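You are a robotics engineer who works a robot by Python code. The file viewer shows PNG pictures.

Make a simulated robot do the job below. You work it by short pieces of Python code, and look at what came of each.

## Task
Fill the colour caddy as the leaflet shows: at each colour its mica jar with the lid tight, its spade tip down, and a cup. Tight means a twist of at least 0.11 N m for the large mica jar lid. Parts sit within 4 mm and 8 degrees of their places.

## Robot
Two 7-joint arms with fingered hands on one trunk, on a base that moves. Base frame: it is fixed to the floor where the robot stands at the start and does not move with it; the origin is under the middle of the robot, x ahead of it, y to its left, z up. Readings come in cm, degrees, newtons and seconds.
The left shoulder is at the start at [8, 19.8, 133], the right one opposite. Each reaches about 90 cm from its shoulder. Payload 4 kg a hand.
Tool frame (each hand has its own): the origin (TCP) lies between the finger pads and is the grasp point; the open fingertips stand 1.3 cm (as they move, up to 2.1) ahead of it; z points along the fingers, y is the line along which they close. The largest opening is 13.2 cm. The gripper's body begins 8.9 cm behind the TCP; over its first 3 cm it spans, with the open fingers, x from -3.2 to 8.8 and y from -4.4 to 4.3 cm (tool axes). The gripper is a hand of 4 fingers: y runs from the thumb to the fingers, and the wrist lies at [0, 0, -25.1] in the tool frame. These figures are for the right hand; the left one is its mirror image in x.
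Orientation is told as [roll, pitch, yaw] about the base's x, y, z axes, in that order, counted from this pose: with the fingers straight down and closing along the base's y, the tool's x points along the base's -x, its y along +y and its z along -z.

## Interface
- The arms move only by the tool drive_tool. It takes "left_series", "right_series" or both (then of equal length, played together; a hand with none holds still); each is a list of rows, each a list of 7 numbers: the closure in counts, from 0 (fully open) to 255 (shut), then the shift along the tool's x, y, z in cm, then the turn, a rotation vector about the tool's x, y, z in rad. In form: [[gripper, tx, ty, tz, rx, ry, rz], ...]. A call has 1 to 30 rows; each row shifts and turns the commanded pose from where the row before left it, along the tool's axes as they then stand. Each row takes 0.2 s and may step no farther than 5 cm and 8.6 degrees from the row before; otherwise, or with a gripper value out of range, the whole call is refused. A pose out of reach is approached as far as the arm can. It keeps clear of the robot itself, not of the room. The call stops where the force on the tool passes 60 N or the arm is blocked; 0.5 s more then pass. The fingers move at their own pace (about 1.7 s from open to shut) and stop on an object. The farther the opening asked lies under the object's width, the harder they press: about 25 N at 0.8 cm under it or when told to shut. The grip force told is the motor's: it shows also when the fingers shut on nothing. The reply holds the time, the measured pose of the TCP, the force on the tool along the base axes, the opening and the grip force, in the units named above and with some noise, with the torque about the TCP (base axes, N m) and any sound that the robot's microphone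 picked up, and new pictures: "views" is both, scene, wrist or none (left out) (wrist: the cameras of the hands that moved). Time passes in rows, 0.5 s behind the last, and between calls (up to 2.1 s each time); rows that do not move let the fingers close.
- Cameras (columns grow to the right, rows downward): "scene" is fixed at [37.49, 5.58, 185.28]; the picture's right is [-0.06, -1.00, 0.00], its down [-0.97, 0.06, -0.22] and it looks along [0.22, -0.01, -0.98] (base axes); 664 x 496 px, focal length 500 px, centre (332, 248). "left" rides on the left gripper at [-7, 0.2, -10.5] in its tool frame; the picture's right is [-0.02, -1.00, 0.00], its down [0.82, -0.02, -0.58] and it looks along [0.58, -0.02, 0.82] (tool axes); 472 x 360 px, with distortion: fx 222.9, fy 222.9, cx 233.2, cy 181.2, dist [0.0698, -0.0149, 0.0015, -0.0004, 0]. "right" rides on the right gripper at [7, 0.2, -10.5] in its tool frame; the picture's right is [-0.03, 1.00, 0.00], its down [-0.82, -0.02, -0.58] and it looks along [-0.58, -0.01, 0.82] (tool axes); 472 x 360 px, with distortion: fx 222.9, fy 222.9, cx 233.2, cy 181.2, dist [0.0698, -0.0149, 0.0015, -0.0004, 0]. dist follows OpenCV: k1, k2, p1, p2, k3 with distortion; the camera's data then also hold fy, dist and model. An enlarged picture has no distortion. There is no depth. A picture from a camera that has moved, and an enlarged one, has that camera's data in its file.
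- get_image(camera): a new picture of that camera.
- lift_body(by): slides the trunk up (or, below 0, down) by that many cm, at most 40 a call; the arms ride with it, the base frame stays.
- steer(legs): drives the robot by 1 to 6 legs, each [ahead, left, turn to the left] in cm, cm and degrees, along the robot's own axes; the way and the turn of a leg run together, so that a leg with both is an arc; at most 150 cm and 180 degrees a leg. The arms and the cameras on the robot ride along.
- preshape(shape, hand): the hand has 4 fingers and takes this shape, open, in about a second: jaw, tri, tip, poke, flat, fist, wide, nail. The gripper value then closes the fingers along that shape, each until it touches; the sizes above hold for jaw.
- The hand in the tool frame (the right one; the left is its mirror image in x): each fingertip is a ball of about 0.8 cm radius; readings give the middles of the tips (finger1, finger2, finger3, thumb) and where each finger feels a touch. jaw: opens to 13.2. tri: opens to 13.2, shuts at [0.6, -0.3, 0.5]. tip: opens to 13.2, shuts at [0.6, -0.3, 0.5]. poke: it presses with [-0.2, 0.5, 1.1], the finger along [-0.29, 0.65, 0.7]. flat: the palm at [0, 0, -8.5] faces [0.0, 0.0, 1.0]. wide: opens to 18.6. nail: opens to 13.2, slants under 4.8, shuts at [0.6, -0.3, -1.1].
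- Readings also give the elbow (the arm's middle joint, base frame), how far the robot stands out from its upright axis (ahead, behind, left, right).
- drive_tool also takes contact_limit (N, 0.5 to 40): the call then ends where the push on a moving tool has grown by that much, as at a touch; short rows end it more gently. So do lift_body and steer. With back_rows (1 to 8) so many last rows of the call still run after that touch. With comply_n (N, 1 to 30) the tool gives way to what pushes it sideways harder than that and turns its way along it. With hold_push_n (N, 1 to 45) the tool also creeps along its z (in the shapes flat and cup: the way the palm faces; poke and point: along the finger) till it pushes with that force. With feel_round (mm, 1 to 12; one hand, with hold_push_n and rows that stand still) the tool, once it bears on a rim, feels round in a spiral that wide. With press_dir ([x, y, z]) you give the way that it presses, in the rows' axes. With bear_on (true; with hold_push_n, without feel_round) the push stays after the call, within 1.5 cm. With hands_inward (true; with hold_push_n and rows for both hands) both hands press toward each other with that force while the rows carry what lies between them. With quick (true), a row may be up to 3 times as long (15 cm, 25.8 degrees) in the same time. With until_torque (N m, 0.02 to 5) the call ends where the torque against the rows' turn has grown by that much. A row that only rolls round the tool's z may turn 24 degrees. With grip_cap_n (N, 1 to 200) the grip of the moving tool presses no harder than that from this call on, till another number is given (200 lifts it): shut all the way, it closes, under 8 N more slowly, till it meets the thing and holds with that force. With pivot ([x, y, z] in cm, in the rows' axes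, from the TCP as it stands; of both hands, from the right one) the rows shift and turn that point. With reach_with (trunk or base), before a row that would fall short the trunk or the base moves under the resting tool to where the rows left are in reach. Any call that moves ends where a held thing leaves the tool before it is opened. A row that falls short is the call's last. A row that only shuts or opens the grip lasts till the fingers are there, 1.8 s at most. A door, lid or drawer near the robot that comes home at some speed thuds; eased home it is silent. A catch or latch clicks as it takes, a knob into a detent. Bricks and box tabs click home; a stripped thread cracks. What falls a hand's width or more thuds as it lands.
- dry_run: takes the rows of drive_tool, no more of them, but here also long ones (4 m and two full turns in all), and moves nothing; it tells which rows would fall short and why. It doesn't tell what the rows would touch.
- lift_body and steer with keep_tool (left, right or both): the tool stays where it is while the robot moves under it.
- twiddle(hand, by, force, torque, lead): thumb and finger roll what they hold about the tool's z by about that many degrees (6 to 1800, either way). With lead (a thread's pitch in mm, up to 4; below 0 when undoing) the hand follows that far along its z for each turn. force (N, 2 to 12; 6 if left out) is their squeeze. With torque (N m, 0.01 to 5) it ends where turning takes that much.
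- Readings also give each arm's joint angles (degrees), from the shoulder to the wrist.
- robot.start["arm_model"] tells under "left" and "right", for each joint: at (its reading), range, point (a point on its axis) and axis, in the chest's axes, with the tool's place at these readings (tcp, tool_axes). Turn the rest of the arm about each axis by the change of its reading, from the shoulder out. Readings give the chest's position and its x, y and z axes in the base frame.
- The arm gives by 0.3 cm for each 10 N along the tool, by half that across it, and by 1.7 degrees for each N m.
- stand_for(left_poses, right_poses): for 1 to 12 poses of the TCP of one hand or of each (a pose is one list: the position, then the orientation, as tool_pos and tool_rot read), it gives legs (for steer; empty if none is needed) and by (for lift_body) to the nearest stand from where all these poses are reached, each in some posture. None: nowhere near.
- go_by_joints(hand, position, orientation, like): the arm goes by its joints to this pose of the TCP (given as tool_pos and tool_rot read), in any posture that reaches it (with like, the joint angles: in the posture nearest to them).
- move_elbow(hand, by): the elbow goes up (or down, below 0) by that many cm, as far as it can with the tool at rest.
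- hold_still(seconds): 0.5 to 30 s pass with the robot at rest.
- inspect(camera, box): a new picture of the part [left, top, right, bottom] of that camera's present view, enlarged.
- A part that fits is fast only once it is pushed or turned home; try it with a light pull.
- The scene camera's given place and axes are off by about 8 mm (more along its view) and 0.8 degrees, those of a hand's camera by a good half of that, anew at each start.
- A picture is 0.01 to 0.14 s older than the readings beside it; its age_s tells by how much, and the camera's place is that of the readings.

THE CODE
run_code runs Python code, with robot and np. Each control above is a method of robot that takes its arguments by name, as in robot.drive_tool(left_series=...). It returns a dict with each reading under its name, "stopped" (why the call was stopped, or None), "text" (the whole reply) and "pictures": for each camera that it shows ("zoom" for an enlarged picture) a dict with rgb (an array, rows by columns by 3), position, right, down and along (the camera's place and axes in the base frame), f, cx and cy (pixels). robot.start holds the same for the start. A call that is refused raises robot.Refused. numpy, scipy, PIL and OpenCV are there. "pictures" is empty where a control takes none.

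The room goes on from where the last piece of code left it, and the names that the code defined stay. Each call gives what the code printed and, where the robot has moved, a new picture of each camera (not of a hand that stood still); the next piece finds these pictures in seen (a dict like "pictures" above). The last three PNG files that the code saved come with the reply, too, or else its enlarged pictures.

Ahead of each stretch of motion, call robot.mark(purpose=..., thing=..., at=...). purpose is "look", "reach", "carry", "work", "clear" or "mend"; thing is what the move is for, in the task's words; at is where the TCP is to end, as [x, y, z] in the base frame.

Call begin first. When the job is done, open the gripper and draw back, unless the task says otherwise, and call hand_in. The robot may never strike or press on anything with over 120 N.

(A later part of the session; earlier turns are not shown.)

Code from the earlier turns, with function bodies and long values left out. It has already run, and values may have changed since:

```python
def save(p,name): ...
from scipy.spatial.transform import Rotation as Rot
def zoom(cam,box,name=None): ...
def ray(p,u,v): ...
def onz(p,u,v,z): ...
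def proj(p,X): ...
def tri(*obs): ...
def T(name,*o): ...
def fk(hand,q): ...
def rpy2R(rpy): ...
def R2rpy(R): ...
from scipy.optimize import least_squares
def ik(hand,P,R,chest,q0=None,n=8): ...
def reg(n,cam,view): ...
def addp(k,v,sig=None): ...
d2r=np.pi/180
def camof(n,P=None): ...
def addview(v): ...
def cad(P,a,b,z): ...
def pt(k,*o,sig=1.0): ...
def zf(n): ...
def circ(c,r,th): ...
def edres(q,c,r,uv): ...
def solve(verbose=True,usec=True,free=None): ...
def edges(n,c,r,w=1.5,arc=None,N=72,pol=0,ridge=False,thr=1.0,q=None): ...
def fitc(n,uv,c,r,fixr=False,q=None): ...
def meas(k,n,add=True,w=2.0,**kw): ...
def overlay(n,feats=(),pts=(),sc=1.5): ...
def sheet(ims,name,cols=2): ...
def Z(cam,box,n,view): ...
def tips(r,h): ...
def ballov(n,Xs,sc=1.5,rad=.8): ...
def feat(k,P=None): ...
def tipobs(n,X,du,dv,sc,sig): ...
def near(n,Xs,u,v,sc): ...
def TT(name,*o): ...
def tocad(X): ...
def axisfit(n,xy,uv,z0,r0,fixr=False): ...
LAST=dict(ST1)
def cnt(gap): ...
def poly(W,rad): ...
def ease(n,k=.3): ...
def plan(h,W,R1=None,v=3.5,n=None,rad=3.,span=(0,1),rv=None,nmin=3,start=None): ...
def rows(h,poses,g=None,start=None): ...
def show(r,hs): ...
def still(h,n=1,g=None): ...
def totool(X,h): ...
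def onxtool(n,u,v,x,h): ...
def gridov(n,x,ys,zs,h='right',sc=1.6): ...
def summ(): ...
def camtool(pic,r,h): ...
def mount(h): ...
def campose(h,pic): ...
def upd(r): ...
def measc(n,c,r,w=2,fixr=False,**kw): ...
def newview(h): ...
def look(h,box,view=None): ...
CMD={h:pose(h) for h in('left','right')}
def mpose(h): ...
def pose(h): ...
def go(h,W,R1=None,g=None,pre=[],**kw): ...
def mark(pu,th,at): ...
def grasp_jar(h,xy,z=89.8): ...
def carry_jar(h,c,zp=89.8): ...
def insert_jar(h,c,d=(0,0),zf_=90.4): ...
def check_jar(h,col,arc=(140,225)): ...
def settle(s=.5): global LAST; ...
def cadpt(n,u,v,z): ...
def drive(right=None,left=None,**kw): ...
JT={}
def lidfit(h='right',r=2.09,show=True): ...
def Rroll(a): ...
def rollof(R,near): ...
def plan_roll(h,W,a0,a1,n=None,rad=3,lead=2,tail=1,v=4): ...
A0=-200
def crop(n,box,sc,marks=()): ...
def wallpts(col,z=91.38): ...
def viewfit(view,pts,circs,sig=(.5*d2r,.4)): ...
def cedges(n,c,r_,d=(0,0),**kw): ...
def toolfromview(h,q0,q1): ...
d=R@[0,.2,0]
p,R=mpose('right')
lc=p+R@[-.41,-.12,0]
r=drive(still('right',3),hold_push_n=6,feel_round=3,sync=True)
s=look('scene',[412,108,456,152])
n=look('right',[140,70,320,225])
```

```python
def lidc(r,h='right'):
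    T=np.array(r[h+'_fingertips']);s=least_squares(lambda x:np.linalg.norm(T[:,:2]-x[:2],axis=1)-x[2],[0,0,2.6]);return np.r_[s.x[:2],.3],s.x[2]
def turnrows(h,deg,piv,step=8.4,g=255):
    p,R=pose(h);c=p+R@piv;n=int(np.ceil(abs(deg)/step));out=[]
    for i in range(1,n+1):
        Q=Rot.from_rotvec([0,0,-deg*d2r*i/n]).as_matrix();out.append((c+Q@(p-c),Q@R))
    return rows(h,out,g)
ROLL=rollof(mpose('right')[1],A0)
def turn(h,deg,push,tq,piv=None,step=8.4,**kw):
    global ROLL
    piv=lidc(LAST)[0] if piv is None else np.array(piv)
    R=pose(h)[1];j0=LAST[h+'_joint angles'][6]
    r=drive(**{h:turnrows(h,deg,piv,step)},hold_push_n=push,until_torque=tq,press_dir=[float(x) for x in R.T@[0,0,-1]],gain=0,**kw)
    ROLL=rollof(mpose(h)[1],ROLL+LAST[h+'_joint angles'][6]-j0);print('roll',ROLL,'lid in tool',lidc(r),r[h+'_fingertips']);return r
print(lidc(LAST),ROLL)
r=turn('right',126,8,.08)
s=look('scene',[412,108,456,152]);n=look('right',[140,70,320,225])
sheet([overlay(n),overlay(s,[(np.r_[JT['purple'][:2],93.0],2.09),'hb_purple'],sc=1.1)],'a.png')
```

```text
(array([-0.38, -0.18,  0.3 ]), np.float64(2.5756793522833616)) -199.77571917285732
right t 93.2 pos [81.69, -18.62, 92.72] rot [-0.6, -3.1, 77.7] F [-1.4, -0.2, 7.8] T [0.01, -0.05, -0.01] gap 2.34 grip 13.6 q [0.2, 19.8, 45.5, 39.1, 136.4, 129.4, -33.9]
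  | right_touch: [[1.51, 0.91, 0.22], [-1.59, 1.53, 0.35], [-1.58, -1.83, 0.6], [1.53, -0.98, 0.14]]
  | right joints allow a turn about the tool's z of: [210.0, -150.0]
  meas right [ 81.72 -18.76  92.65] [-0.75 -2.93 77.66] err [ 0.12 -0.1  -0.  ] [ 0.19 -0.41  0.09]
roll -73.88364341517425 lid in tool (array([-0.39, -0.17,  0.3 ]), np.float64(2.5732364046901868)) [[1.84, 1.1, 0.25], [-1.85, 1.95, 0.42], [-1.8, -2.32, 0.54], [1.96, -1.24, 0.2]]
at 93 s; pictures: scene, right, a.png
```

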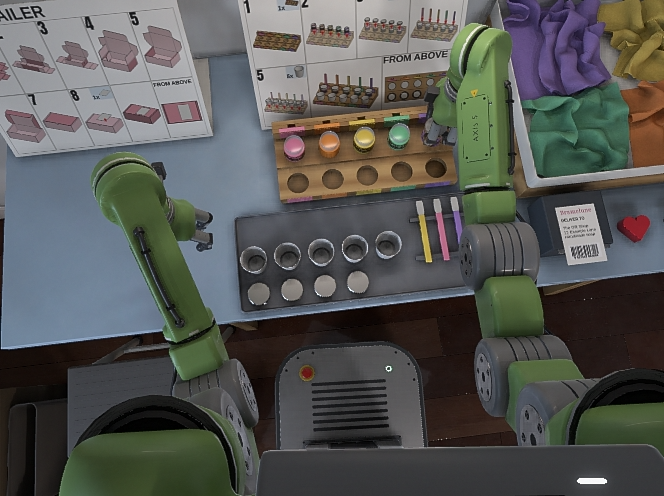

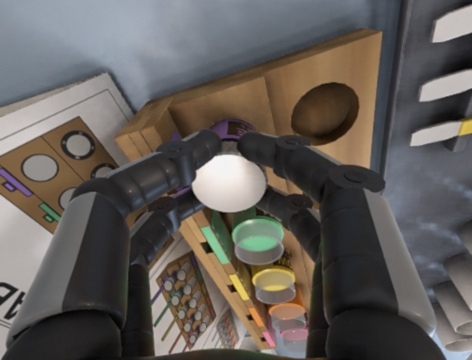

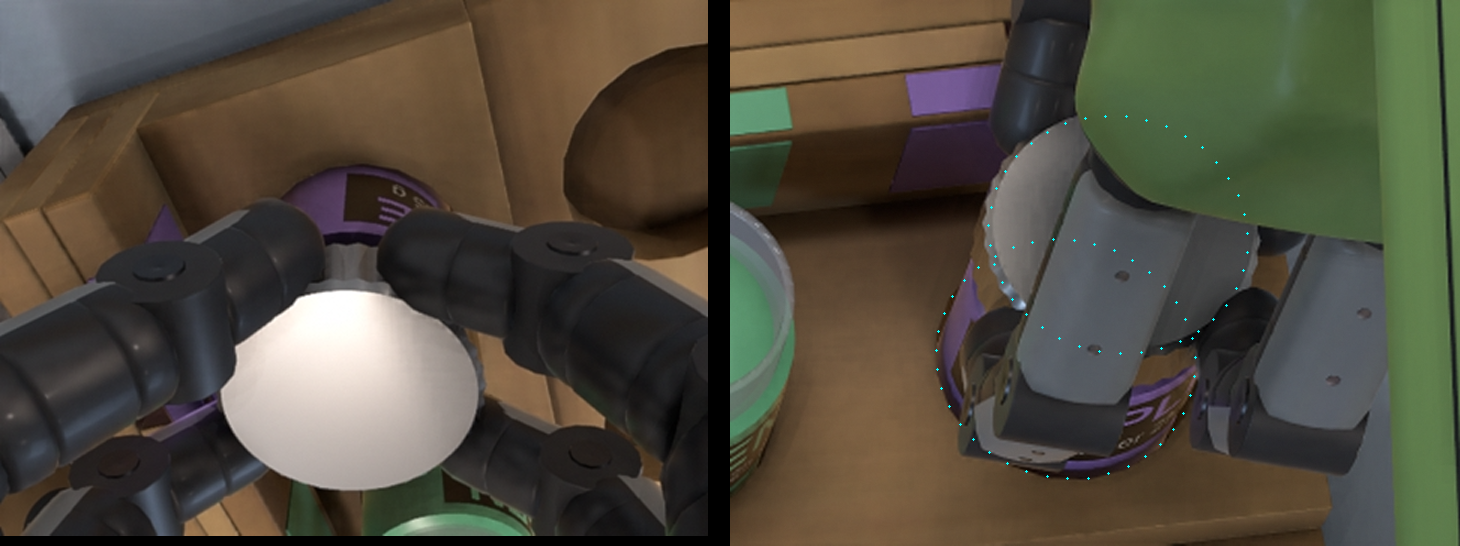

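```python
r=turn('right',195,14,.14)
print(r['text'])
s=look('scene',[412,108,456,152]);n=look('right',[140,70,320,225])
sheet([overlay(n),overlay(s,[(np.r_[JT['purple'][:2],92.6],2.09),'hb_purple'],sc=1.1)],'a.png')
```

```text
right t 98.3 pos [82.22, -18.01, 92.48] rot [0.0, -2.9, -117.6] F [-4.5, -0.6, 12.1] T [0.01, 0.13, 0.01] gap 2.41 grip 13.9 q [-2.9, 34.4, 15.9, 57.8, 122.5, 141.4, 154.6]
  | right_touch: [[1.49, 0.88, 0.06], [-1.55, 1.61, 0.37], [-1.55, -1.97, 0.5], [1.58, -1.05, 0.25]]
  | right joints allow a turn about the tool's z of: [20.0, -340.0]
  meas right [ 82.28 -17.96  92.53] [  -0.08   -2.81 -117.6 ] err [ 0.08  0.07 -0.  ] [-0.28 -0.2  -0.13]
roll 121.37266772381949 lid in tool (array([-0.41, -0.2 ,  0.3 ]), np.float64(2.587938799939679)) [[1.78, 1.17, 0.08], [-1.85, 1.95, 0.42], [-1.81, -2.38, 0.57], [1.96, -1.24, 0.2]]
t: 98.3
left_tool_pos: [59.69, 29.89, 99.62]
left_tool_rot: [0.2, -0.1, 3.6]
left_contact_force: [-0.1, 0.2, -0.3]
left_ft_torque: [0.01, 0.0, -0.04]
left_finger_gap: 3.73
left_finger_force: 0.1
left_shape: jaw
left_fingertips: [[-1.82, 2.69, 0.52], [1.81, 2.63, 0.53], [1.86, -2.71, 0.5], [-1.8, -2.8, 0.45]]
left_joint angles: [17.7, -41.5, 94.4, 65.1, 73.7, -163.5, 149.8]
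left_elbow: [32.37, 21.03, 113.48]
right_tool_pos: [82.22, -18.01, 92.48]
right_tool_rot: [0.0, -2.9, -117.6]
right_contact_force: [-4.5, -0.6, 12.1]
right_ft_torque: [0.01, 0.13, 0.01]
right_finger_gap: 2.41
right_finger_force: 13.9
right_shape: jaw
right_fingertips: [[1.78, 1.17, 0.08], [-1.85, 1.95, 0.42], [-1.81, -2.38, 0.57], [1.96, -1.24, 0.2]]
right_touch: [[1.49, 0.88, 0.06], [-1.55, 1.61, 0.37], [-1.55, -1.97, 0.5], [1.58, -1.05, 0.25]]
right_joint angles: [-2.9, 34.4, 15.9, 57.8, 122.5, 141.4, 154.6]
right_elbow: [52.91, -18.58, 111.56]
right joints allow a turn about the tool's z of: [20.0, -340.0]
trunk travel left (down, up): [-74.3, 9.7]
robot x, y, heading: [19.88, 0.3, -0.1]
stands out: [68.9, 27.5, 36.5, 27.5]
chest position: [20.06, 0.01, 133.34]
chest axes: [[1.0, -0.0014, -0.0002], [0.0014, 1.0, -0.0006], [0.0002, 0.0006, 1.0]]
at 98 s; pictures: scene, right, a.png
```

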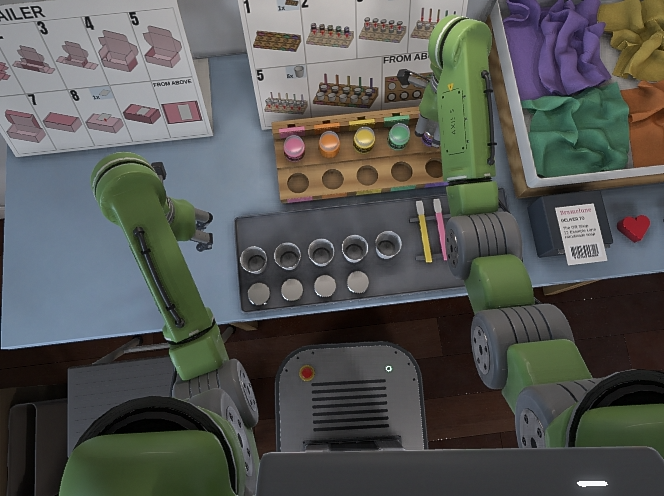

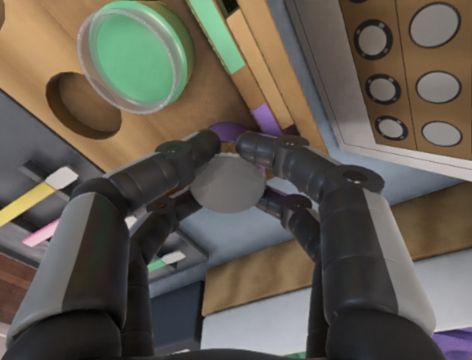

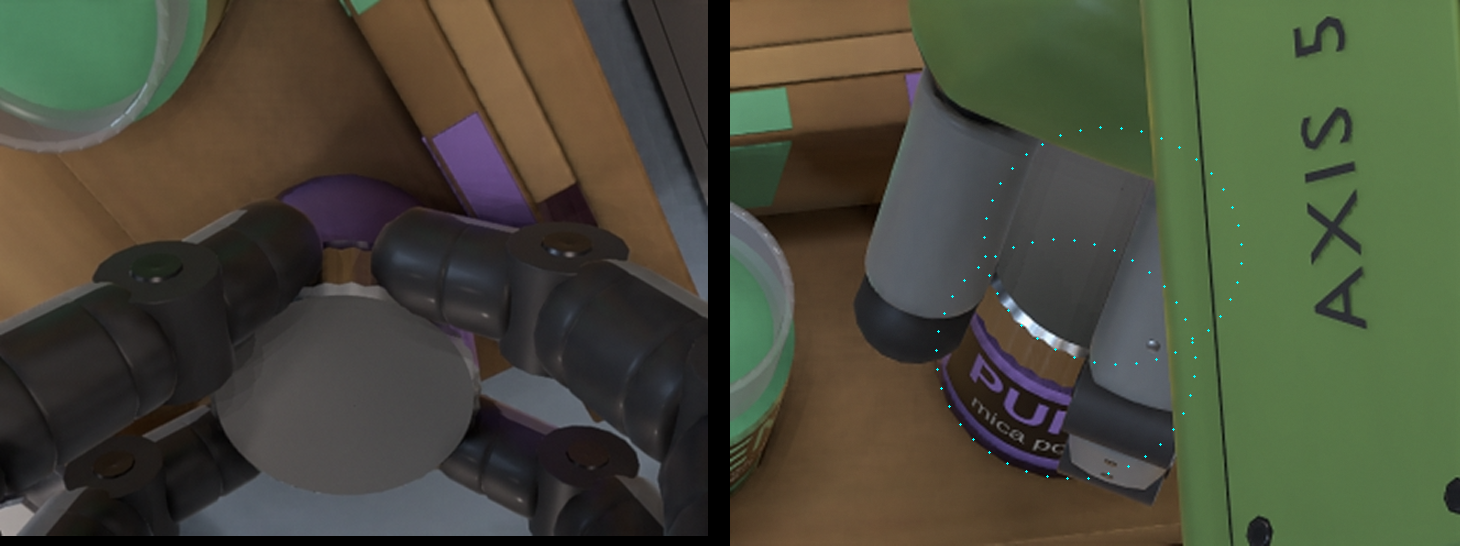

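```python
p,R=pose('right')
mark('work','lid on the purple mica jar (new grip)',np.r_[JT['purple'][:2],92.7])
c=np.r_[JT['purple'][:2],93.15]
st=(p+[0,0,-.4],R)   # where the command lies under the push
rr=rows('right',[(p+[0,0,.05],R)],255,start=st)+still('right',1,cnt(4.3))
rr+=rows('right',[(c,Rroll(ROLL-4))],cnt(4.3),start=(p+[0,0,.05],R))
rr+=[[cnt(4.3),0,0,0,0,0,-(ROLL-4)/5*d2r]]*5
CMD['right']=st
r=drive(rr,gain=.5);ROLL=0
s=look('scene',[412,108,456,152]);n=look('right',[150,90,310,225])
x,o=lidfit(show=False)
p,R=mpose('right');print(p+R@x[:3])
sheet([o,overlay(s,[(np.r_[JT['purple'][:2],92.55],2.09),'hb_purple'],sc=1.1)],'a.png')
```

```text
right t 101.1 pos [81.96, -18.37, 92.86] rot [0.2, 0.2, 3.9] F [-0.1, -1.3, -0.3] T [0.01, -0.01, 0.01] gap 4.3 grip 0.0 q [-1.6, 25.5, 33.5, 48.0, 128.8, 136.5, 36.3]
  | right joints allow a turn about the tool's z of: [140.0, -220.0]
  meas right [ 81.99 -18.2   92.87] [0.25 0.18 3.8 ] err [ 0.04 -0.02 -0.28] [0.24 0.2  0.02]
lid top in tool [ 0.2   0.01 -0.01] tilt [-0.82 -4.19] inl 43 90
[ 81.79 -18.2   92.88]
at 101 s; pictures: scene, right, a.png
```

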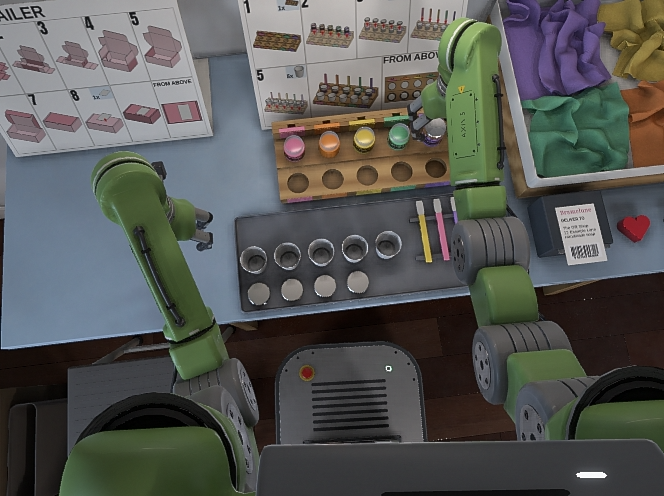

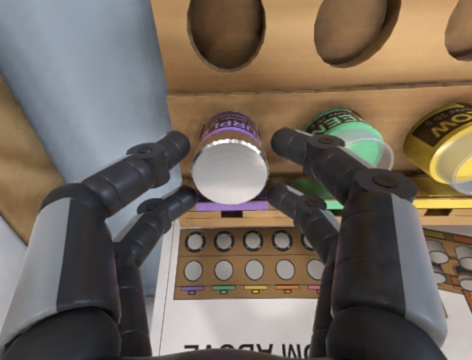

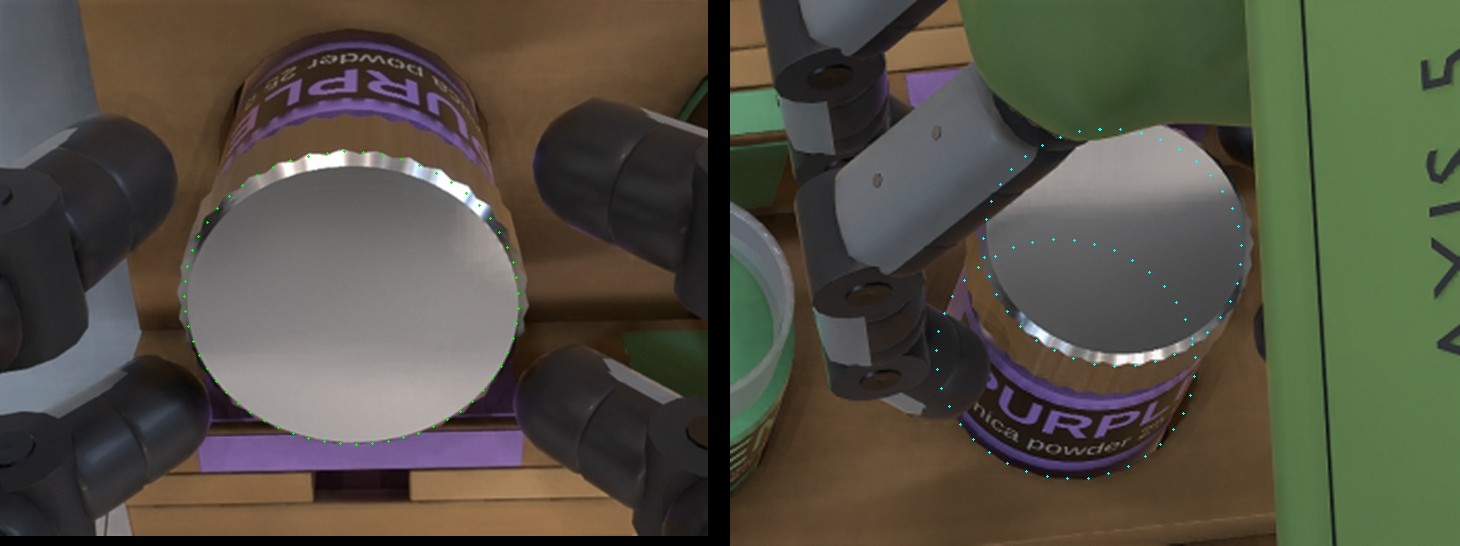

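```python
vB=newview('right');addview(vB)
n1=look('right',[150,105,310,225],vB);n2=look('right',[290,85,420,200],vB);n3=look('right',[170,0,440,110],vB);s=look('scene',[380,110,456,160])
ci=[cedges(n3,*feat('hf_purple'),pol=1),cedges(n3,*feat('hf_green'),pol=1)]
obs=[(523,470),(200,471),(410,471),(313,471)]
W=wallpts('purple');pts=[(n1,W[2],523/1.5,470/1.5),(n1,W[3],200/1.5,471/1.5),(n1,W[6],411/1.5,501/1.5),(n1,W[7],313/1.5,502/1.5)]
viewfit(vB,pts,ci,sig=(.1*d2r,.2))
def tricirc(obs,c,r_,fixr=False):
    s_=least_squares(lambda x:np.concatenate([edres(camof(n),x[:3],r_ if fixr else x[3],uv)/zf(n) for n,uv in obs]),np.r_[c,r_],loss='cauchy',f_scale=.15);print('circle',s_.x,'inl',(abs(s_.fun)<.3).sum(),len(s_.fun));return s_.x
def topedge(n,c,r_,arc=None,w=1.0): return edges(n,c,r_,w=w,arc=arc)
c0=np.r_[JT['purple'][:2],92.75]
o1=np.array([(353,167),(300,174),(250,198),(215,232),(192,280),(190,320),(215,380),(270,424),(353,442),(430,425),(490,378),(517,315),(512,265),(480,215),(430,182)])/1.5
sheet([overlay(n1,[(c0,2.09)],wallpts('purple')),overlay(n2,[(JT['green'],1.8)]),overlay(s,[(c0,2.09),(JT['green'],1.8)],sc=1.4)],'a.png')
g=tricirc([(n2,edges(n2,JT['green'],1.8,ridge=True,w=1.5)),(s,edges(s,JT['green'],1.8,ridge=True,w=.7))],JT['green'],1.8)
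```

```text
measc z103 [ 75.29 -18.62  87.68] r 2.22 n 43 48
  measc z103 [ 74.83 -11.47  87.68] r 2.23 n 41 46
view [-0.02  0.01 -0.12] [-0.01  0.07 -0.02] cost 4.9426991361606145
circle [ 81.46 -11.06  92.42   1.79] inl 63 78
at 101 s; pictures: a.png
```

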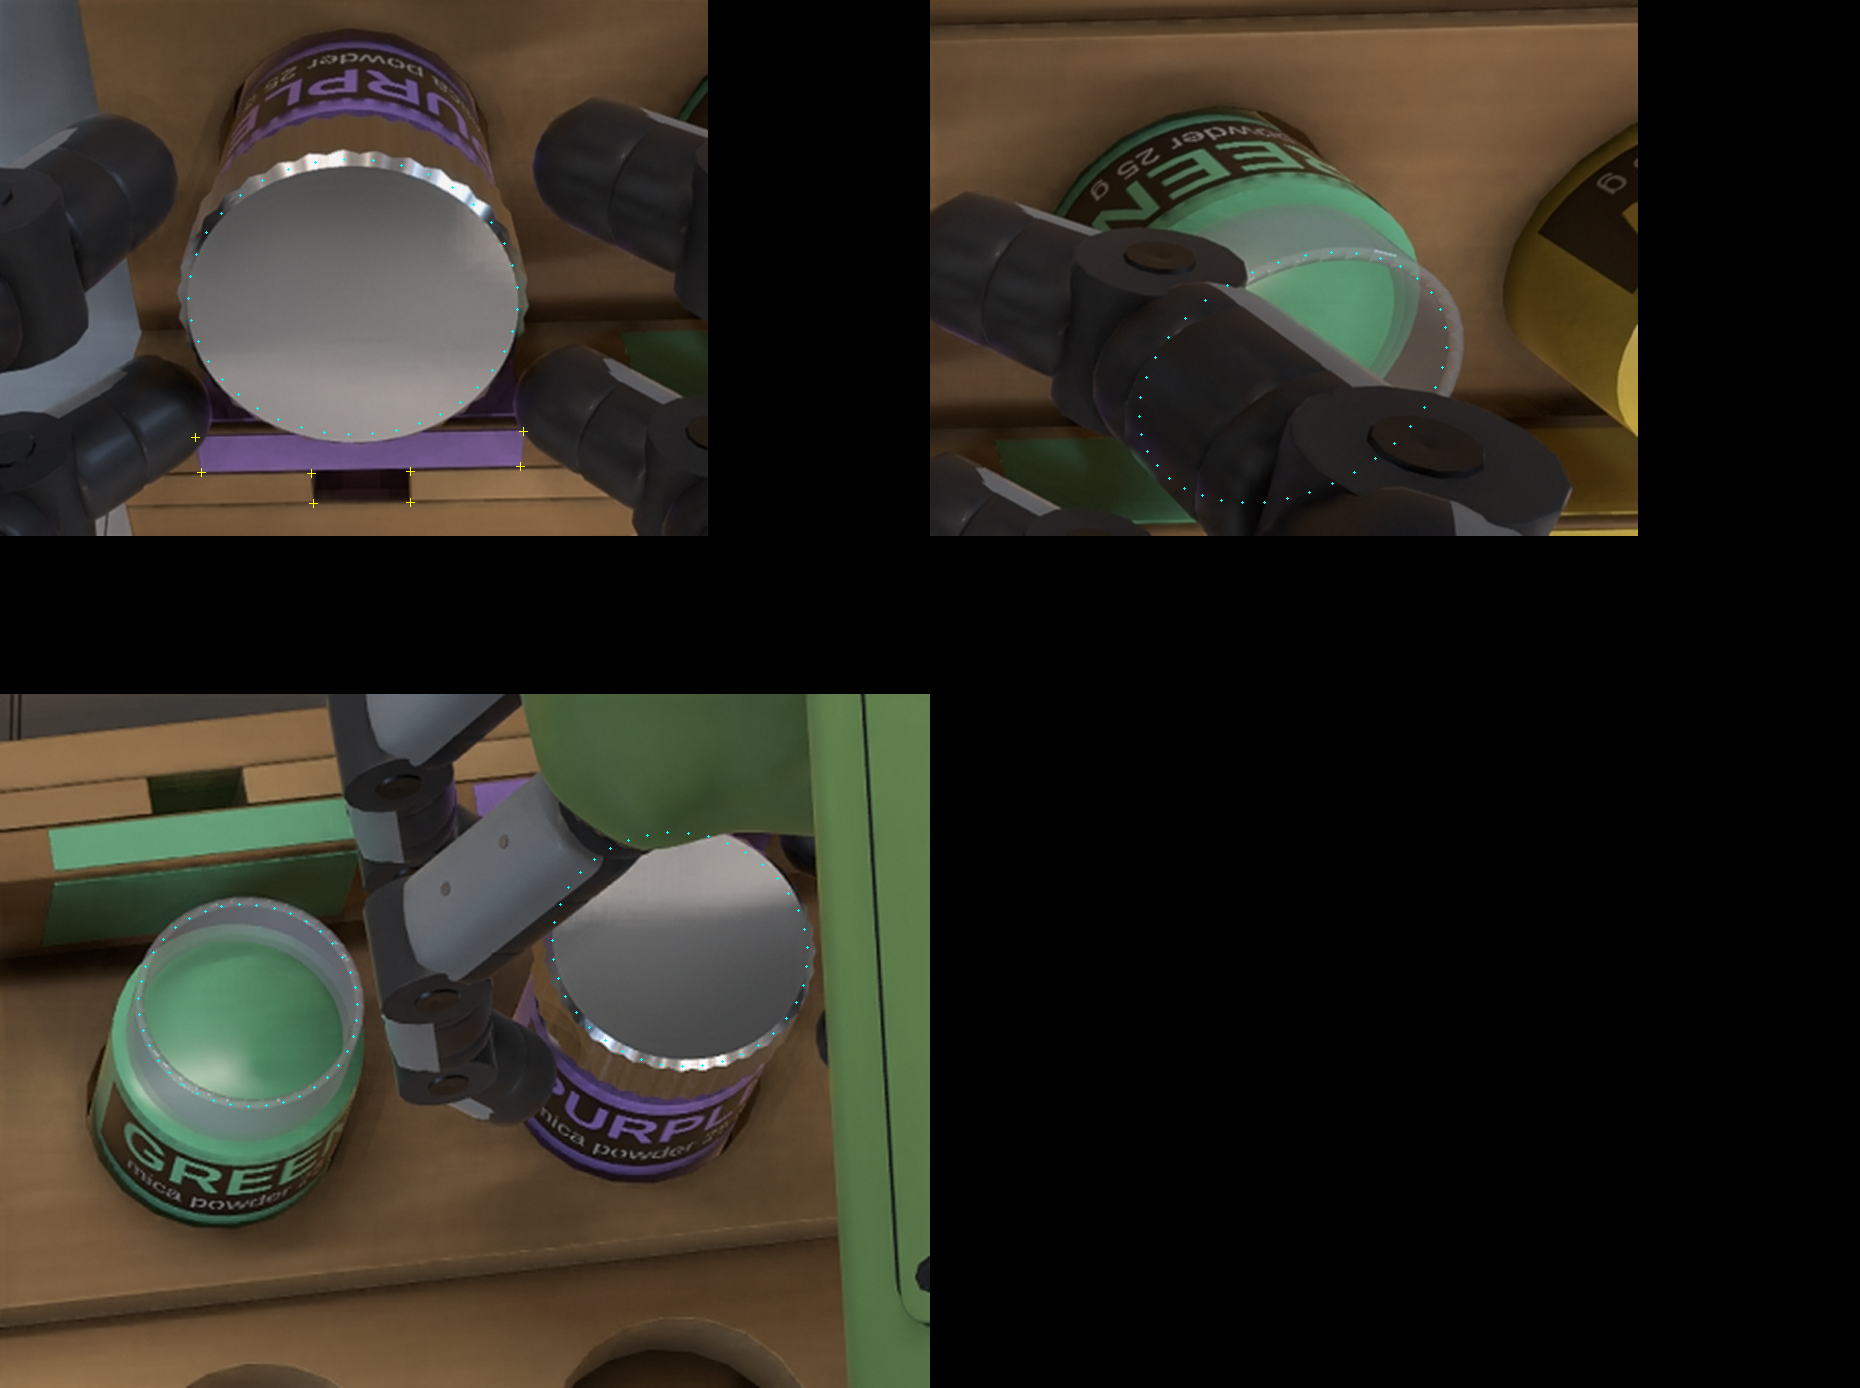

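```python
CMD['right']=(np.r_[pose('right')[0][:2],92.87],pose('right')[1])
p,R=pose('right');c=np.array([82.06-.15,-18.21-.15,92.87])
rr=[[cnt(4.3),0,0,0,0,0,-22*d2r]]*8
rr+=rows('right',[(c,Rroll(-180))],cnt(4.3),start=(p,R@Rot.from_rotvec([0,0,-176*d2r]).as_matrix()))
r=drive(rr);ROLL=-180
n1=look('right',[150,105,310,225]);p,R=mpose('right')
sheet([overlay(n1,[(p+R@[0,0,.15],2.09)])],'a.png',1)
```

```text
right t 103.4 pos [81.95, -18.31, 92.76] rot [-0.1, 0.1, -176.2] F [0.1, -0.2, -0.2] T [-0.02, -0.03, 0.0] gap 4.28 grip 0.1 q [-1.6, 19.9, 56.6, 21.4, 138.8, 120.7, -133.6]
  | right joints allow a turn about the tool's z of: [320.0, -40.0]
  meas right [ 82.04 -18.33  92.75] [  -0.07    0.16 -176.25] err [ 0.13  0.03 -0.12] [ 0.08 -0.16 -0.02]
at 103 s; pictures: scene, right, a.png
```

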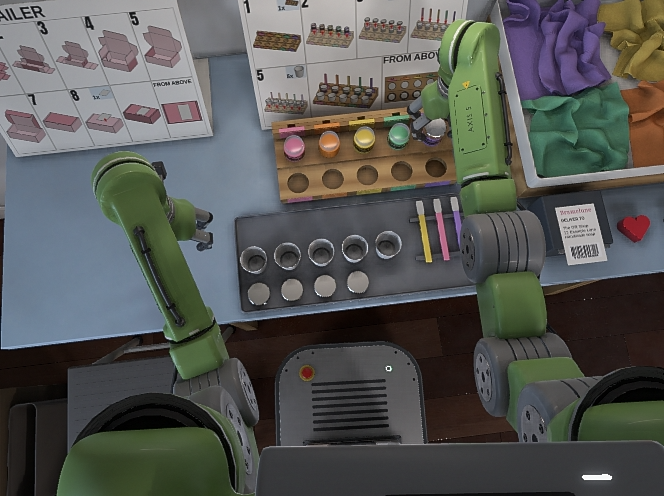

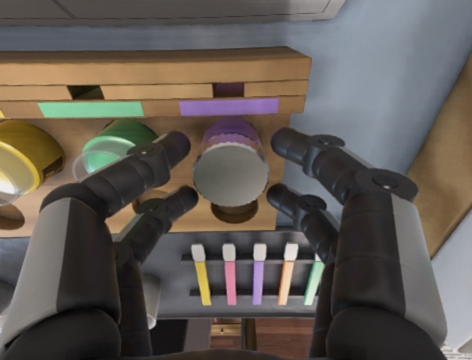

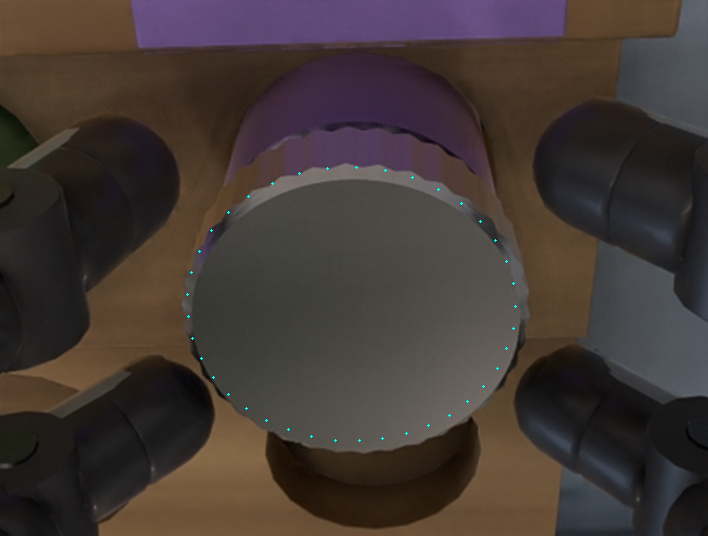

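```python
r=drive([[cnt(4.3),-.08,.05,-.08,0,0,0]]+still('right',1,255),grip_cap_n=14,gain=0)
print(lidc(r),r['right_fingertips'])
def spin(h,deg,push,tq,step=12,**kw):
    global ROLL
    n=int(np.ceil(abs(deg)/step));j0=LAST[h+'_joint angles'][6]
    r=drive(**{h:[[255,0,0,0,0,0,deg/n*d2r]]*n},hold_push_n=push,until_torque=tq,gain=0,**kw)
    ROLL=rollof(mpose(h)[1],ROLL+LAST[h+'_joint angles'][6]-j0);print('roll',ROLL,'lid in tool',lidc(r),r[h+'_fingertips']);return r
r=spin('right',300,14,.14)
s=look('scene',[412,108,456,152]);n=look('right',[140,70,320,225])
sheet([overlay(n),overlay(s,[(np.r_[JT['purple'][:2],92.6],2.09),'hb_purple'],sc=1.1)],'a.png')
```

```text
right t 105.2 pos [81.85, -18.47, 92.99] rot [-0.1, 0.2, -176.4] F [0.4, -0.4, -0.7] T [0.0, 0.01, -0.02] gap 2.59 grip 9.6 q [-1.4, 19.4, 57.2, 21.6, 138.5, 121.1, -133.8]
  | right_touch: [[1.46, 1.59, 0.51], [-1.52, 1.44, 0.38], [-1.36, -1.8, 0.47], [1.6, -1.5, 0.48]]
  | right joints allow a turn about the tool's z of: [320.0, -40.0]
  meas right [ 81.94 -18.4   92.97] [  -0.08    0.23 -176.44] err [0.07 0.01 0.05] [ 0.07 -0.18 -0.21]
(array([ 0.01, -0.07,  0.3 ]), np.float64(2.6582182017655023)) [[1.79, 1.97, 0.48], [-1.81, 1.81, 0.4], [-1.78, -2.09, 0.47], [1.9, -1.87, 0.5]]
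right t 111.9 pos [81.91, -18.47, 92.51] rot [0.5, 0.0, -116.5] F [-0.9, -0.6, 13.7] T [0.01, -0.03, 0.1] gap 2.6 grip 14.1 q [-1.5, 32.0, 15.5, 62.2, 125.6, 140.5, 153.6]
  | right_touch: [[1.46, 1.57, 0.53], [-1.44, 1.5, 0.37], [-1.45, -1.7, 0.39], [1.6, -1.54, 0.45]]
  | right joints allow a turn about the tool's z of: [20.0, -340.0]
  meas right [ 82.06 -18.43  92.42] [   0.46    0.14 -116.6 ] err [ 0.19 -0.03  0.  ] [-0.1  -0.43 -0.37]
roll 120.3712212360647 lid in tool (array([ 0.02, -0.06,  0.3 ]), np.float64(2.65310729855837)) [[1.79, 1.97, 0.48], [-1.81, 1.81, 0.4], [-1.8, -2.03, 0.4], [1.98, -1.8, 0.39]]
at 112 s; pictures: scene, right, a.png
```

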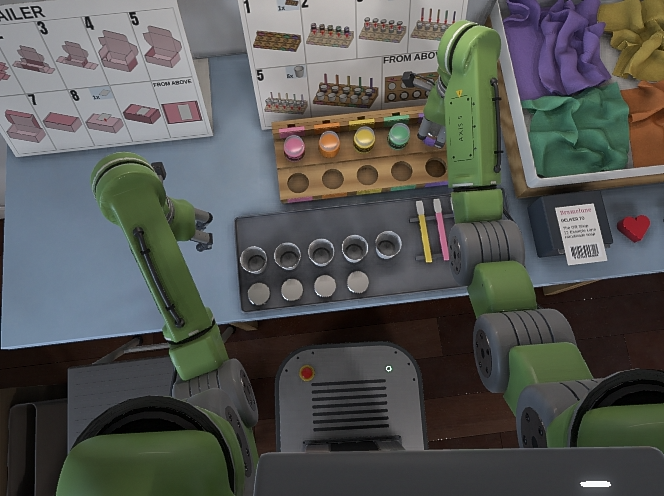

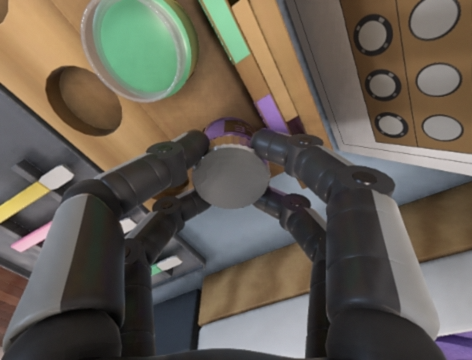

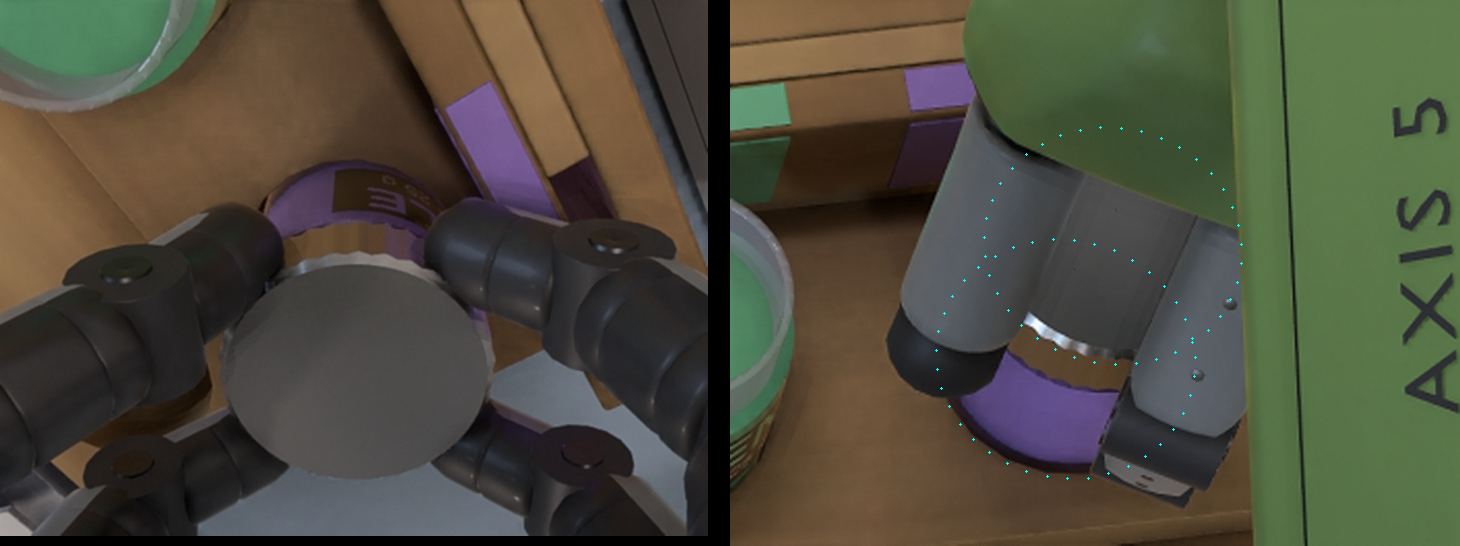

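```python
def regrip(h,push,c,a1,gap=4.3):
    global ROLL
    p,R=pose(h);st=(p-[0,0,.05*push],R);CMD[h]=st;p1=p+[0,0,.12]
    rr=rows(h,[(p1,R)],255,start=st)+still(h,1,cnt(gap))
    Ra=Rroll(ROLL-5);rr+=rows(h,[(np.array(c),Ra)],cnt(gap),start=(p1,R))
    d=a1-(ROLL-5);n=int(np.ceil(abs(d)/23.5));rr+=[[cnt(gap),0,0,0,0,0,d/n*d2r]]*n
    r=drive(**{h:rr},gain=.7);ROLL=a1;return r
mark('work','lid on the purple mica jar (tighten)',[82,-18.2,92.8])
r=regrip('right',13.7,[82.0,-18.22,92.9],-20)
def lidcheck(h='right',zt=.3):
    n1=look(h,[150,105,310,225]);p,R=mpose(h)
    return n1,overlay(n1,[(p+R@[0,0,zt],2.09)])
n1,o=lidcheck();s=look('scene',[412,108,456,152])
sheet([o,overlay(s,[(np.r_[JT['purple'][:2],92.6],2.09),'hb_purple'],sc=1.1)],'a.png')
```

```text
right t 115.2 pos [82.01, -18.41, 92.84] rot [0.1, -0.2, 23.7] F [0.0, 0.0, 0.4] T [0.01, -0.01, 0.01] gap 4.31 grip 0.1 q [-1.5, 24.8, 34.2, 47.4, 129.9, 134.8, 17.6]
  | right joints allow a turn about the tool's z of: [160.0, -200.0]
  meas right [ 82.06 -18.29  92.85] [-0.02 -0.18 23.66] err [ 0.06 -0.07 -0.05] [ 0.05 -0.18 -0.12]
at 115 s; pictures: scene, right, a.png
```

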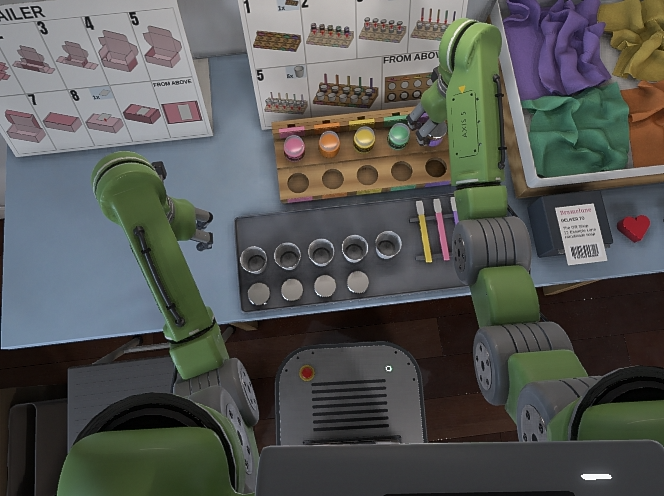

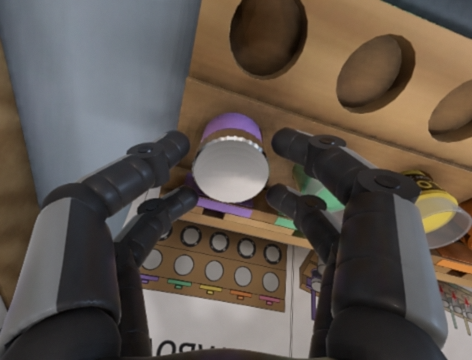

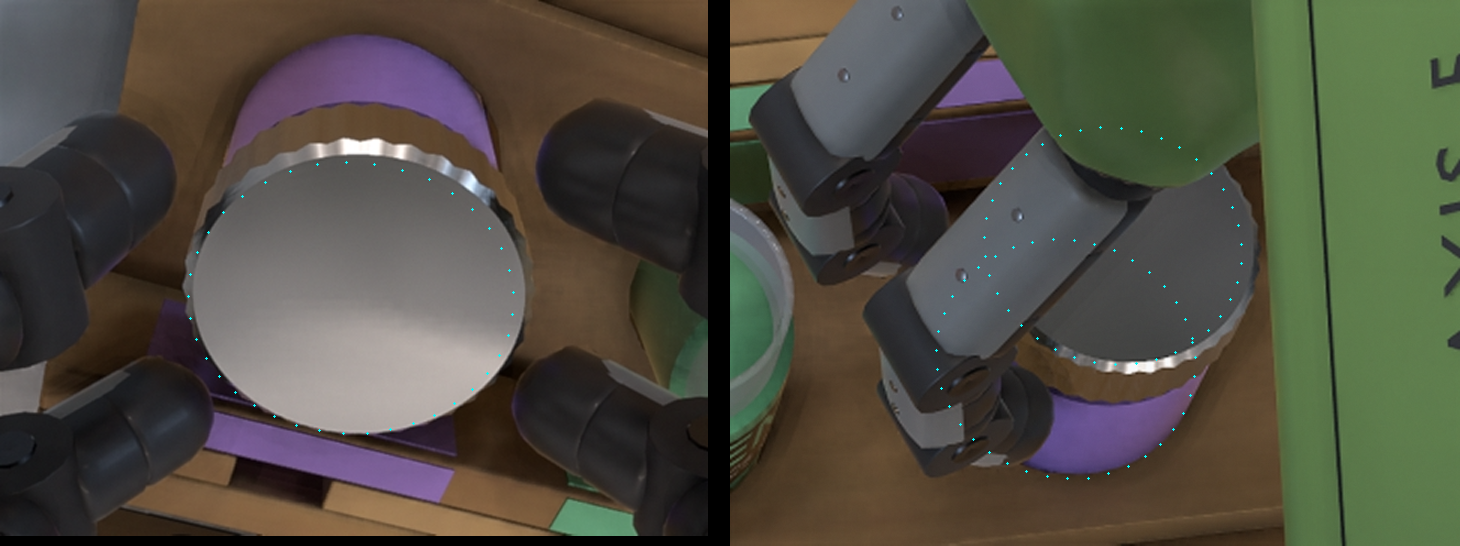

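```python
r=drive([[cnt(4.3),.1,.09,0,0,0,0]]+still('right',1,255),grip_cap_n=20,gain=0)
print(lidc(r),r['right_fingertips'])
j0=LAST['right_joint angles'][6]
r=drive(still('right',4,255)+[[255,0,0,0,0,0,5*d2r]]*10,hold_push_n=28,until_torque=.17,gain=0)
ROLL=rollof(mpose('right')[1],ROLL+LAST['right_joint angles'][6]-j0);print(ROLL,lidc(r),r['right_fingertips'])
s=look('scene',[412,108,456,152]);n=look('right',[140,70,320,225])
sheet([overlay(n),overlay(s,[(np.r_[JT['purple'][:2],92.6],2.09),'hb_purple'],sc=1.1)],'a.png')
```

```text
right t 116.7 pos [81.81, -18.11, 92.77] rot [0.0, -0.3, 23.7] F [0.5, -1.1, -0.1] T [-0.04, 0.0, -0.03] gap 2.57 grip 13.9 q [-1.6, 24.1, 34.7, 48.0, 129.6, 135.1, 17.4]
  | right_touch: [[1.4, 1.66, 0.33], [-1.53, 1.67, 0.37], [-1.53, -1.72, 0.43], [1.57, -1.51, 0.36]]
  | right joints allow a turn about the tool's z of: [160.0, -200.0]
  meas right [ 81.89 -18.31  92.86] [-0.03 -0.28 23.6 ] err [-0.02 -0.09 -0.01] [ 0.05 -0.15 -0.1 ]
(array([-0.06, -0.08,  0.3 ]), np.float64(2.6982354762391503)) [[1.76, 1.97, 0.4], [-1.76, 1.96, 0.43], [-1.88, -2.13, 0.39], [1.9, -1.87, 0.48]]
right t 119.0 pos [82.12, -18.19, 92.37] rot [0.0, -0.6, 18.2] F [-7.2, -0.2, 7.9] T [-0.02, 0.21, 0.04] gap 2.67 grip 20.5 q [-1.6, 25.8, 31.9, 48.3, 130.9, 133.5, 24.0]
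STOPPED: stopped in row 6 (right hand): the torque grew by the amount asked; the commanded pose is now the measured one
  | right_touch: [[1.47, 1.64, 0.35], [-1.56, 1.42, 0.28], [-1.56, -1.54, 0.32], [1.71, -1.41, 0.44]]
  | right joints allow a turn about the tool's z of: [150.0, -210.0]
  | stopped in row 6 (right hand): the torque grew by the amount asked; the commanded pose is now the measured one
  meas right [ 82.24 -18.22  92.38] [ 0.06 -0.53 18.22] err [0.32 0.   0.  ] [ 0.19 -0.36  0.02]
-14.44128996795188 (array([0.08, 0.  , 0.3 ]), np.float64(2.5812323780318622)) [[1.8, 1.9, 0.48], [-1.84, 1.76, 0.34], [-1.81, -1.73, 0.33], [2.05, -1.69, 0.43]]
at 119 s; pictures: scene, right, a.png
```

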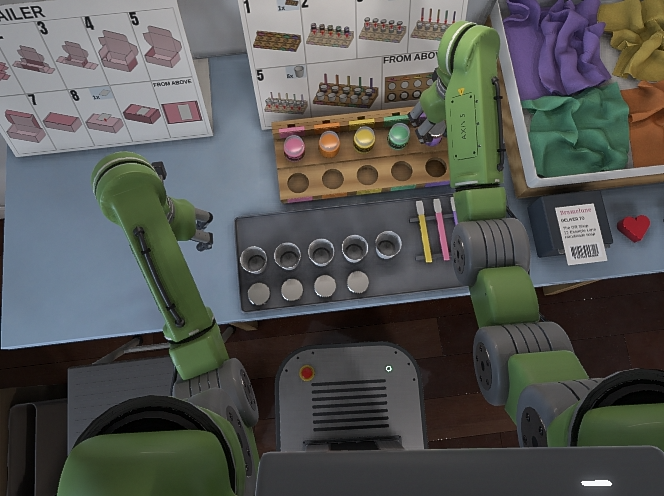

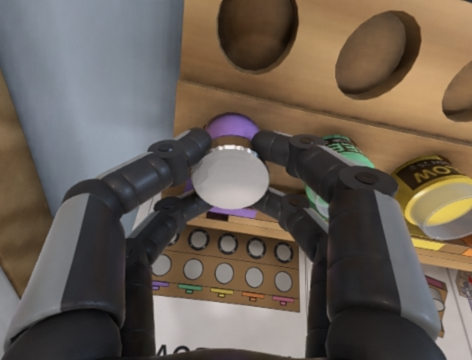

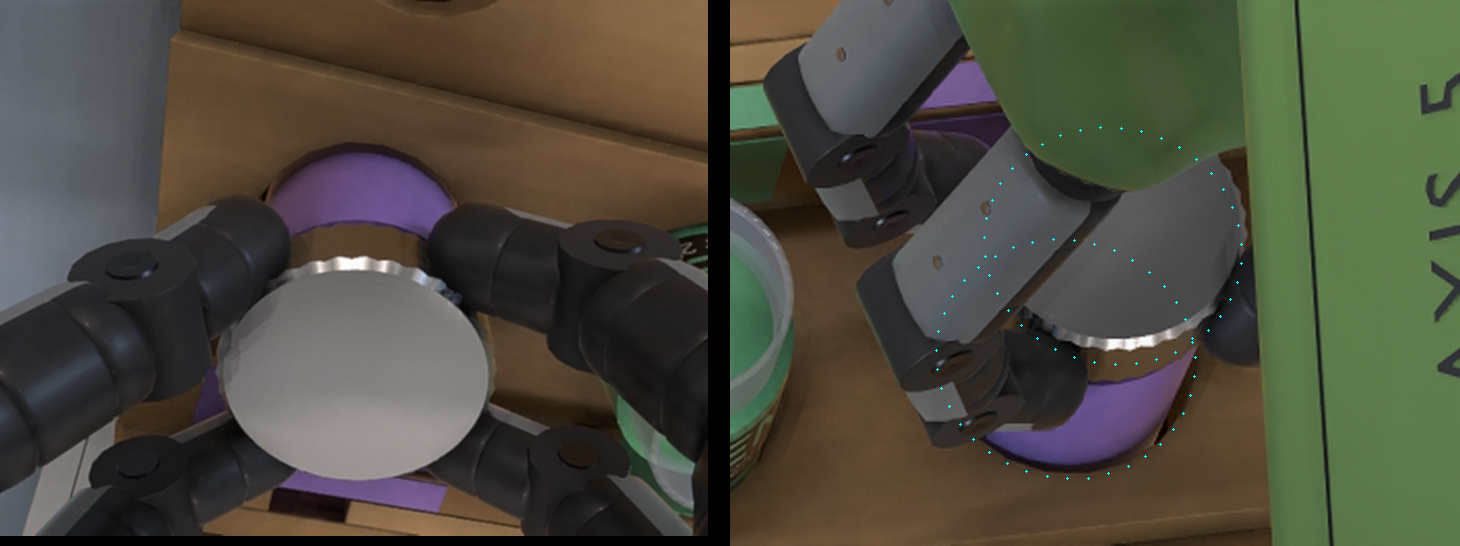

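```python
CMD['right']=mpose('right');p,R=pose('right')
d=R.T@np.array([-.45,0,0])/3
j0=LAST['right_joint angles'][6]
r=drive([[255,d[0],d[1],0,0,0,0]]*3+still('right',1,255)+[[255,0,0,0,0,0,2*d2r]]*3+still('right',2,255),hold_push_n=26,until_torque=.24,gain=0)
ROLL=rollof(mpose('right')[1],ROLL+LAST['right_joint angles'][6]-j0);print(ROLL,lidc(r),r['right_fingertips'])
s=look('scene',[412,108,456,152]);n=look('right',[140,70,320,225])
sheet([overlay(n),overlay(s,[(np.r_[JT['purple'][:2],92.6],2.09),'hb_purple'],sc=1.1)],'a.png')
```

```text
right t 121.5 pos [81.99, -18.15, 92.2] rot [-0.4, -1.5, 12.4] F [-3.9, -1.5, 25.4] T [-0.02, 0.08, 0.16] gap 2.66 grip 20.2 q [-1.7, 25.4, 30.6, 50.2, 131.4, 132.4, 30.6]
  | left_mean force: [-0.06, 0.12, 0.16]
  | right_mean force: [-4.09, -1.45, 25.57]
  | right_touch: [[1.5, 1.6, 0.27], [-1.57, 1.4, 0.29], [-1.51, -1.59, 0.33], [1.74, -1.43, 0.36]]
  | right joints allow a turn about the tool's z of: [140.0, -210.0]
  meas right [ 82.07 -18.13  92.09] [-0.45 -1.42 12.26] err [0.28 0.09 0.  ] [-0.37 -1.    0.04]
-8.488530443386454 (array([ 0.05, -0.03,  0.3 ]), np.float64(2.5565853617745944)) [[1.78, 1.78, 0.34], [-1.84, 1.76, 0.34], [-1.81, -1.73, 0.33], [2.05, -1.69, 0.43]]
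at 121 s; pictures: scene, right, a.png
```

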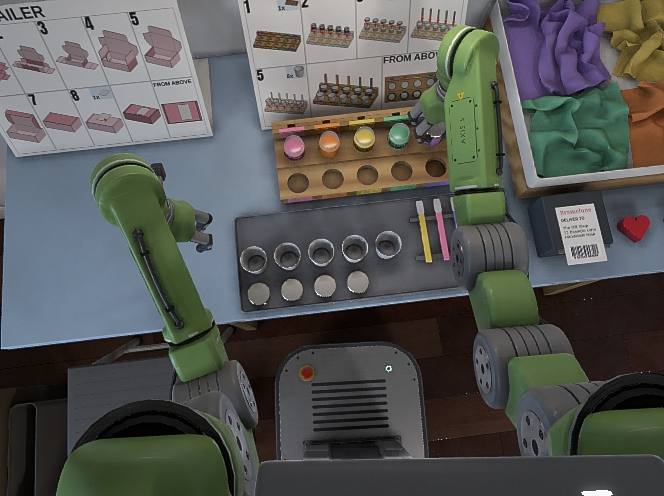

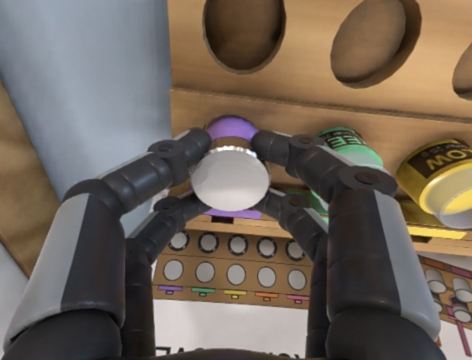

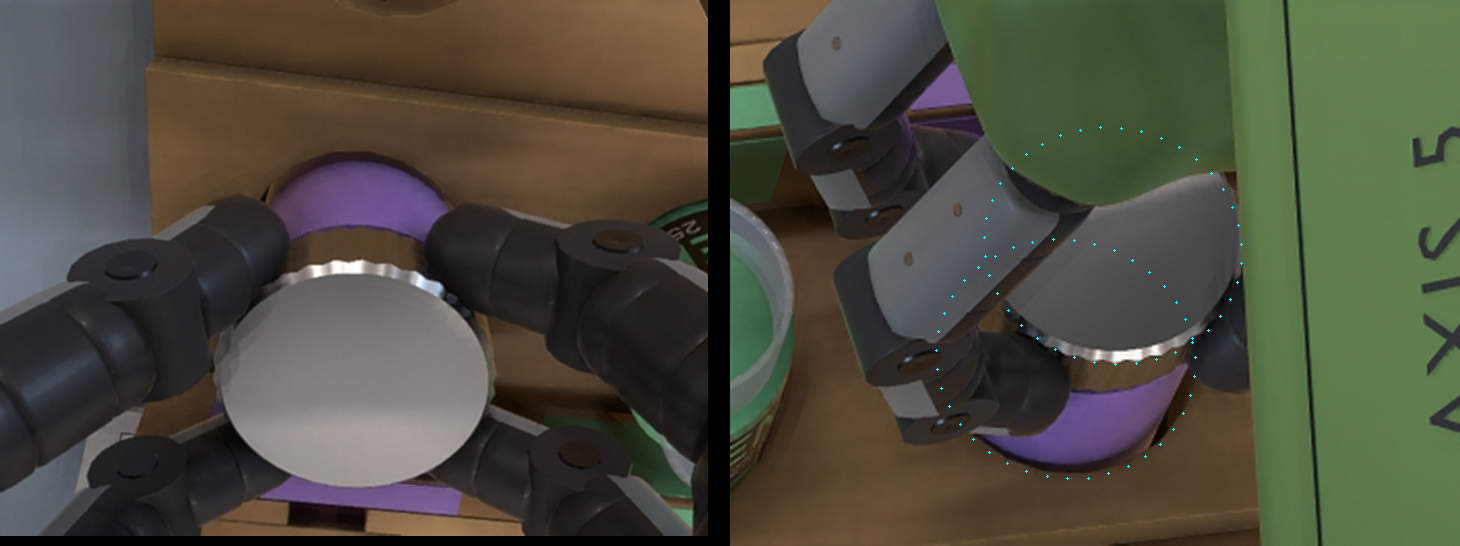

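```python
p,R=pose('right')
d=R.T@np.array([-.25,-.05,0])/2
j0=LAST['right_joint angles'][6]
r=drive([[255,d[0],d[1],0,0,0,0]]*2+[[255,0,0,0,0,0,2*d2r]]*3+still('right',2,255),hold_push_n=32,until_torque=.09,gain=0)
ROLL=rollof(mpose('right')[1],ROLL+LAST['right_joint angles'][6]-j0);print(ROLL,lidc(r),r['right_fingertips'],r['chest position'],r['chest axes'],r['robot x, y, heading'])
s=look('scene',[412,108,456,152]);n=look('right',[140,70,320,225])
sheet([overlay(n),overlay(s,[(np.r_[JT['purple'][:2],92.6],2.09),'hb_purple'],sc=1.1)],'a.png')
```

```text
right t 123.2 pos [81.84, -18.19, 91.21] rot [0.2, -1.6, 6.3] F [-2.3, 0.4, 26.8] T [0.13, 0.19, 0.16] gap 2.55 grip 20.3 q [-1.5, 25.5, 28.5, 51.4, 132.9, 130.8, 37.7]
  | left_mean force: [-0.26, 0.02, -0.13]
  | right_mean force: [-2.94, 0.61, 23.04]
  | right_touch: [[1.45, 1.49, 0.93], [-1.49, 1.24, 0.69], [-1.5, -1.36, 0.58], [1.81, -1.24, 0.24]]
  | right joints allow a turn about the tool's z of: [130.0, -220.0]
  meas right [ 81.95 -18.24  91.35] [ 0.19 -1.64  6.24] err [0.4  0.03 0.  ] [ 0.14 -1.12  0.02]
-2.465247233608535 (array([-0.01, -0.03,  0.3 ]), np.float64(2.460577287162728)) [[1.8, 1.67, 0.3], [-1.82, 1.6, 0.33], [-1.81, -1.75, 0.26], [1.98, -1.43, 0.31]] [19.89, 0.14, 133.79] [[1.0, -0.0014, 0.002], [0.0014, 1.0, -0.0012], [-0.002, 0.0012, 1.0]] [19.88, 0.3, -0.1]
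at 123 s; pictures: scene, right, a.png
```

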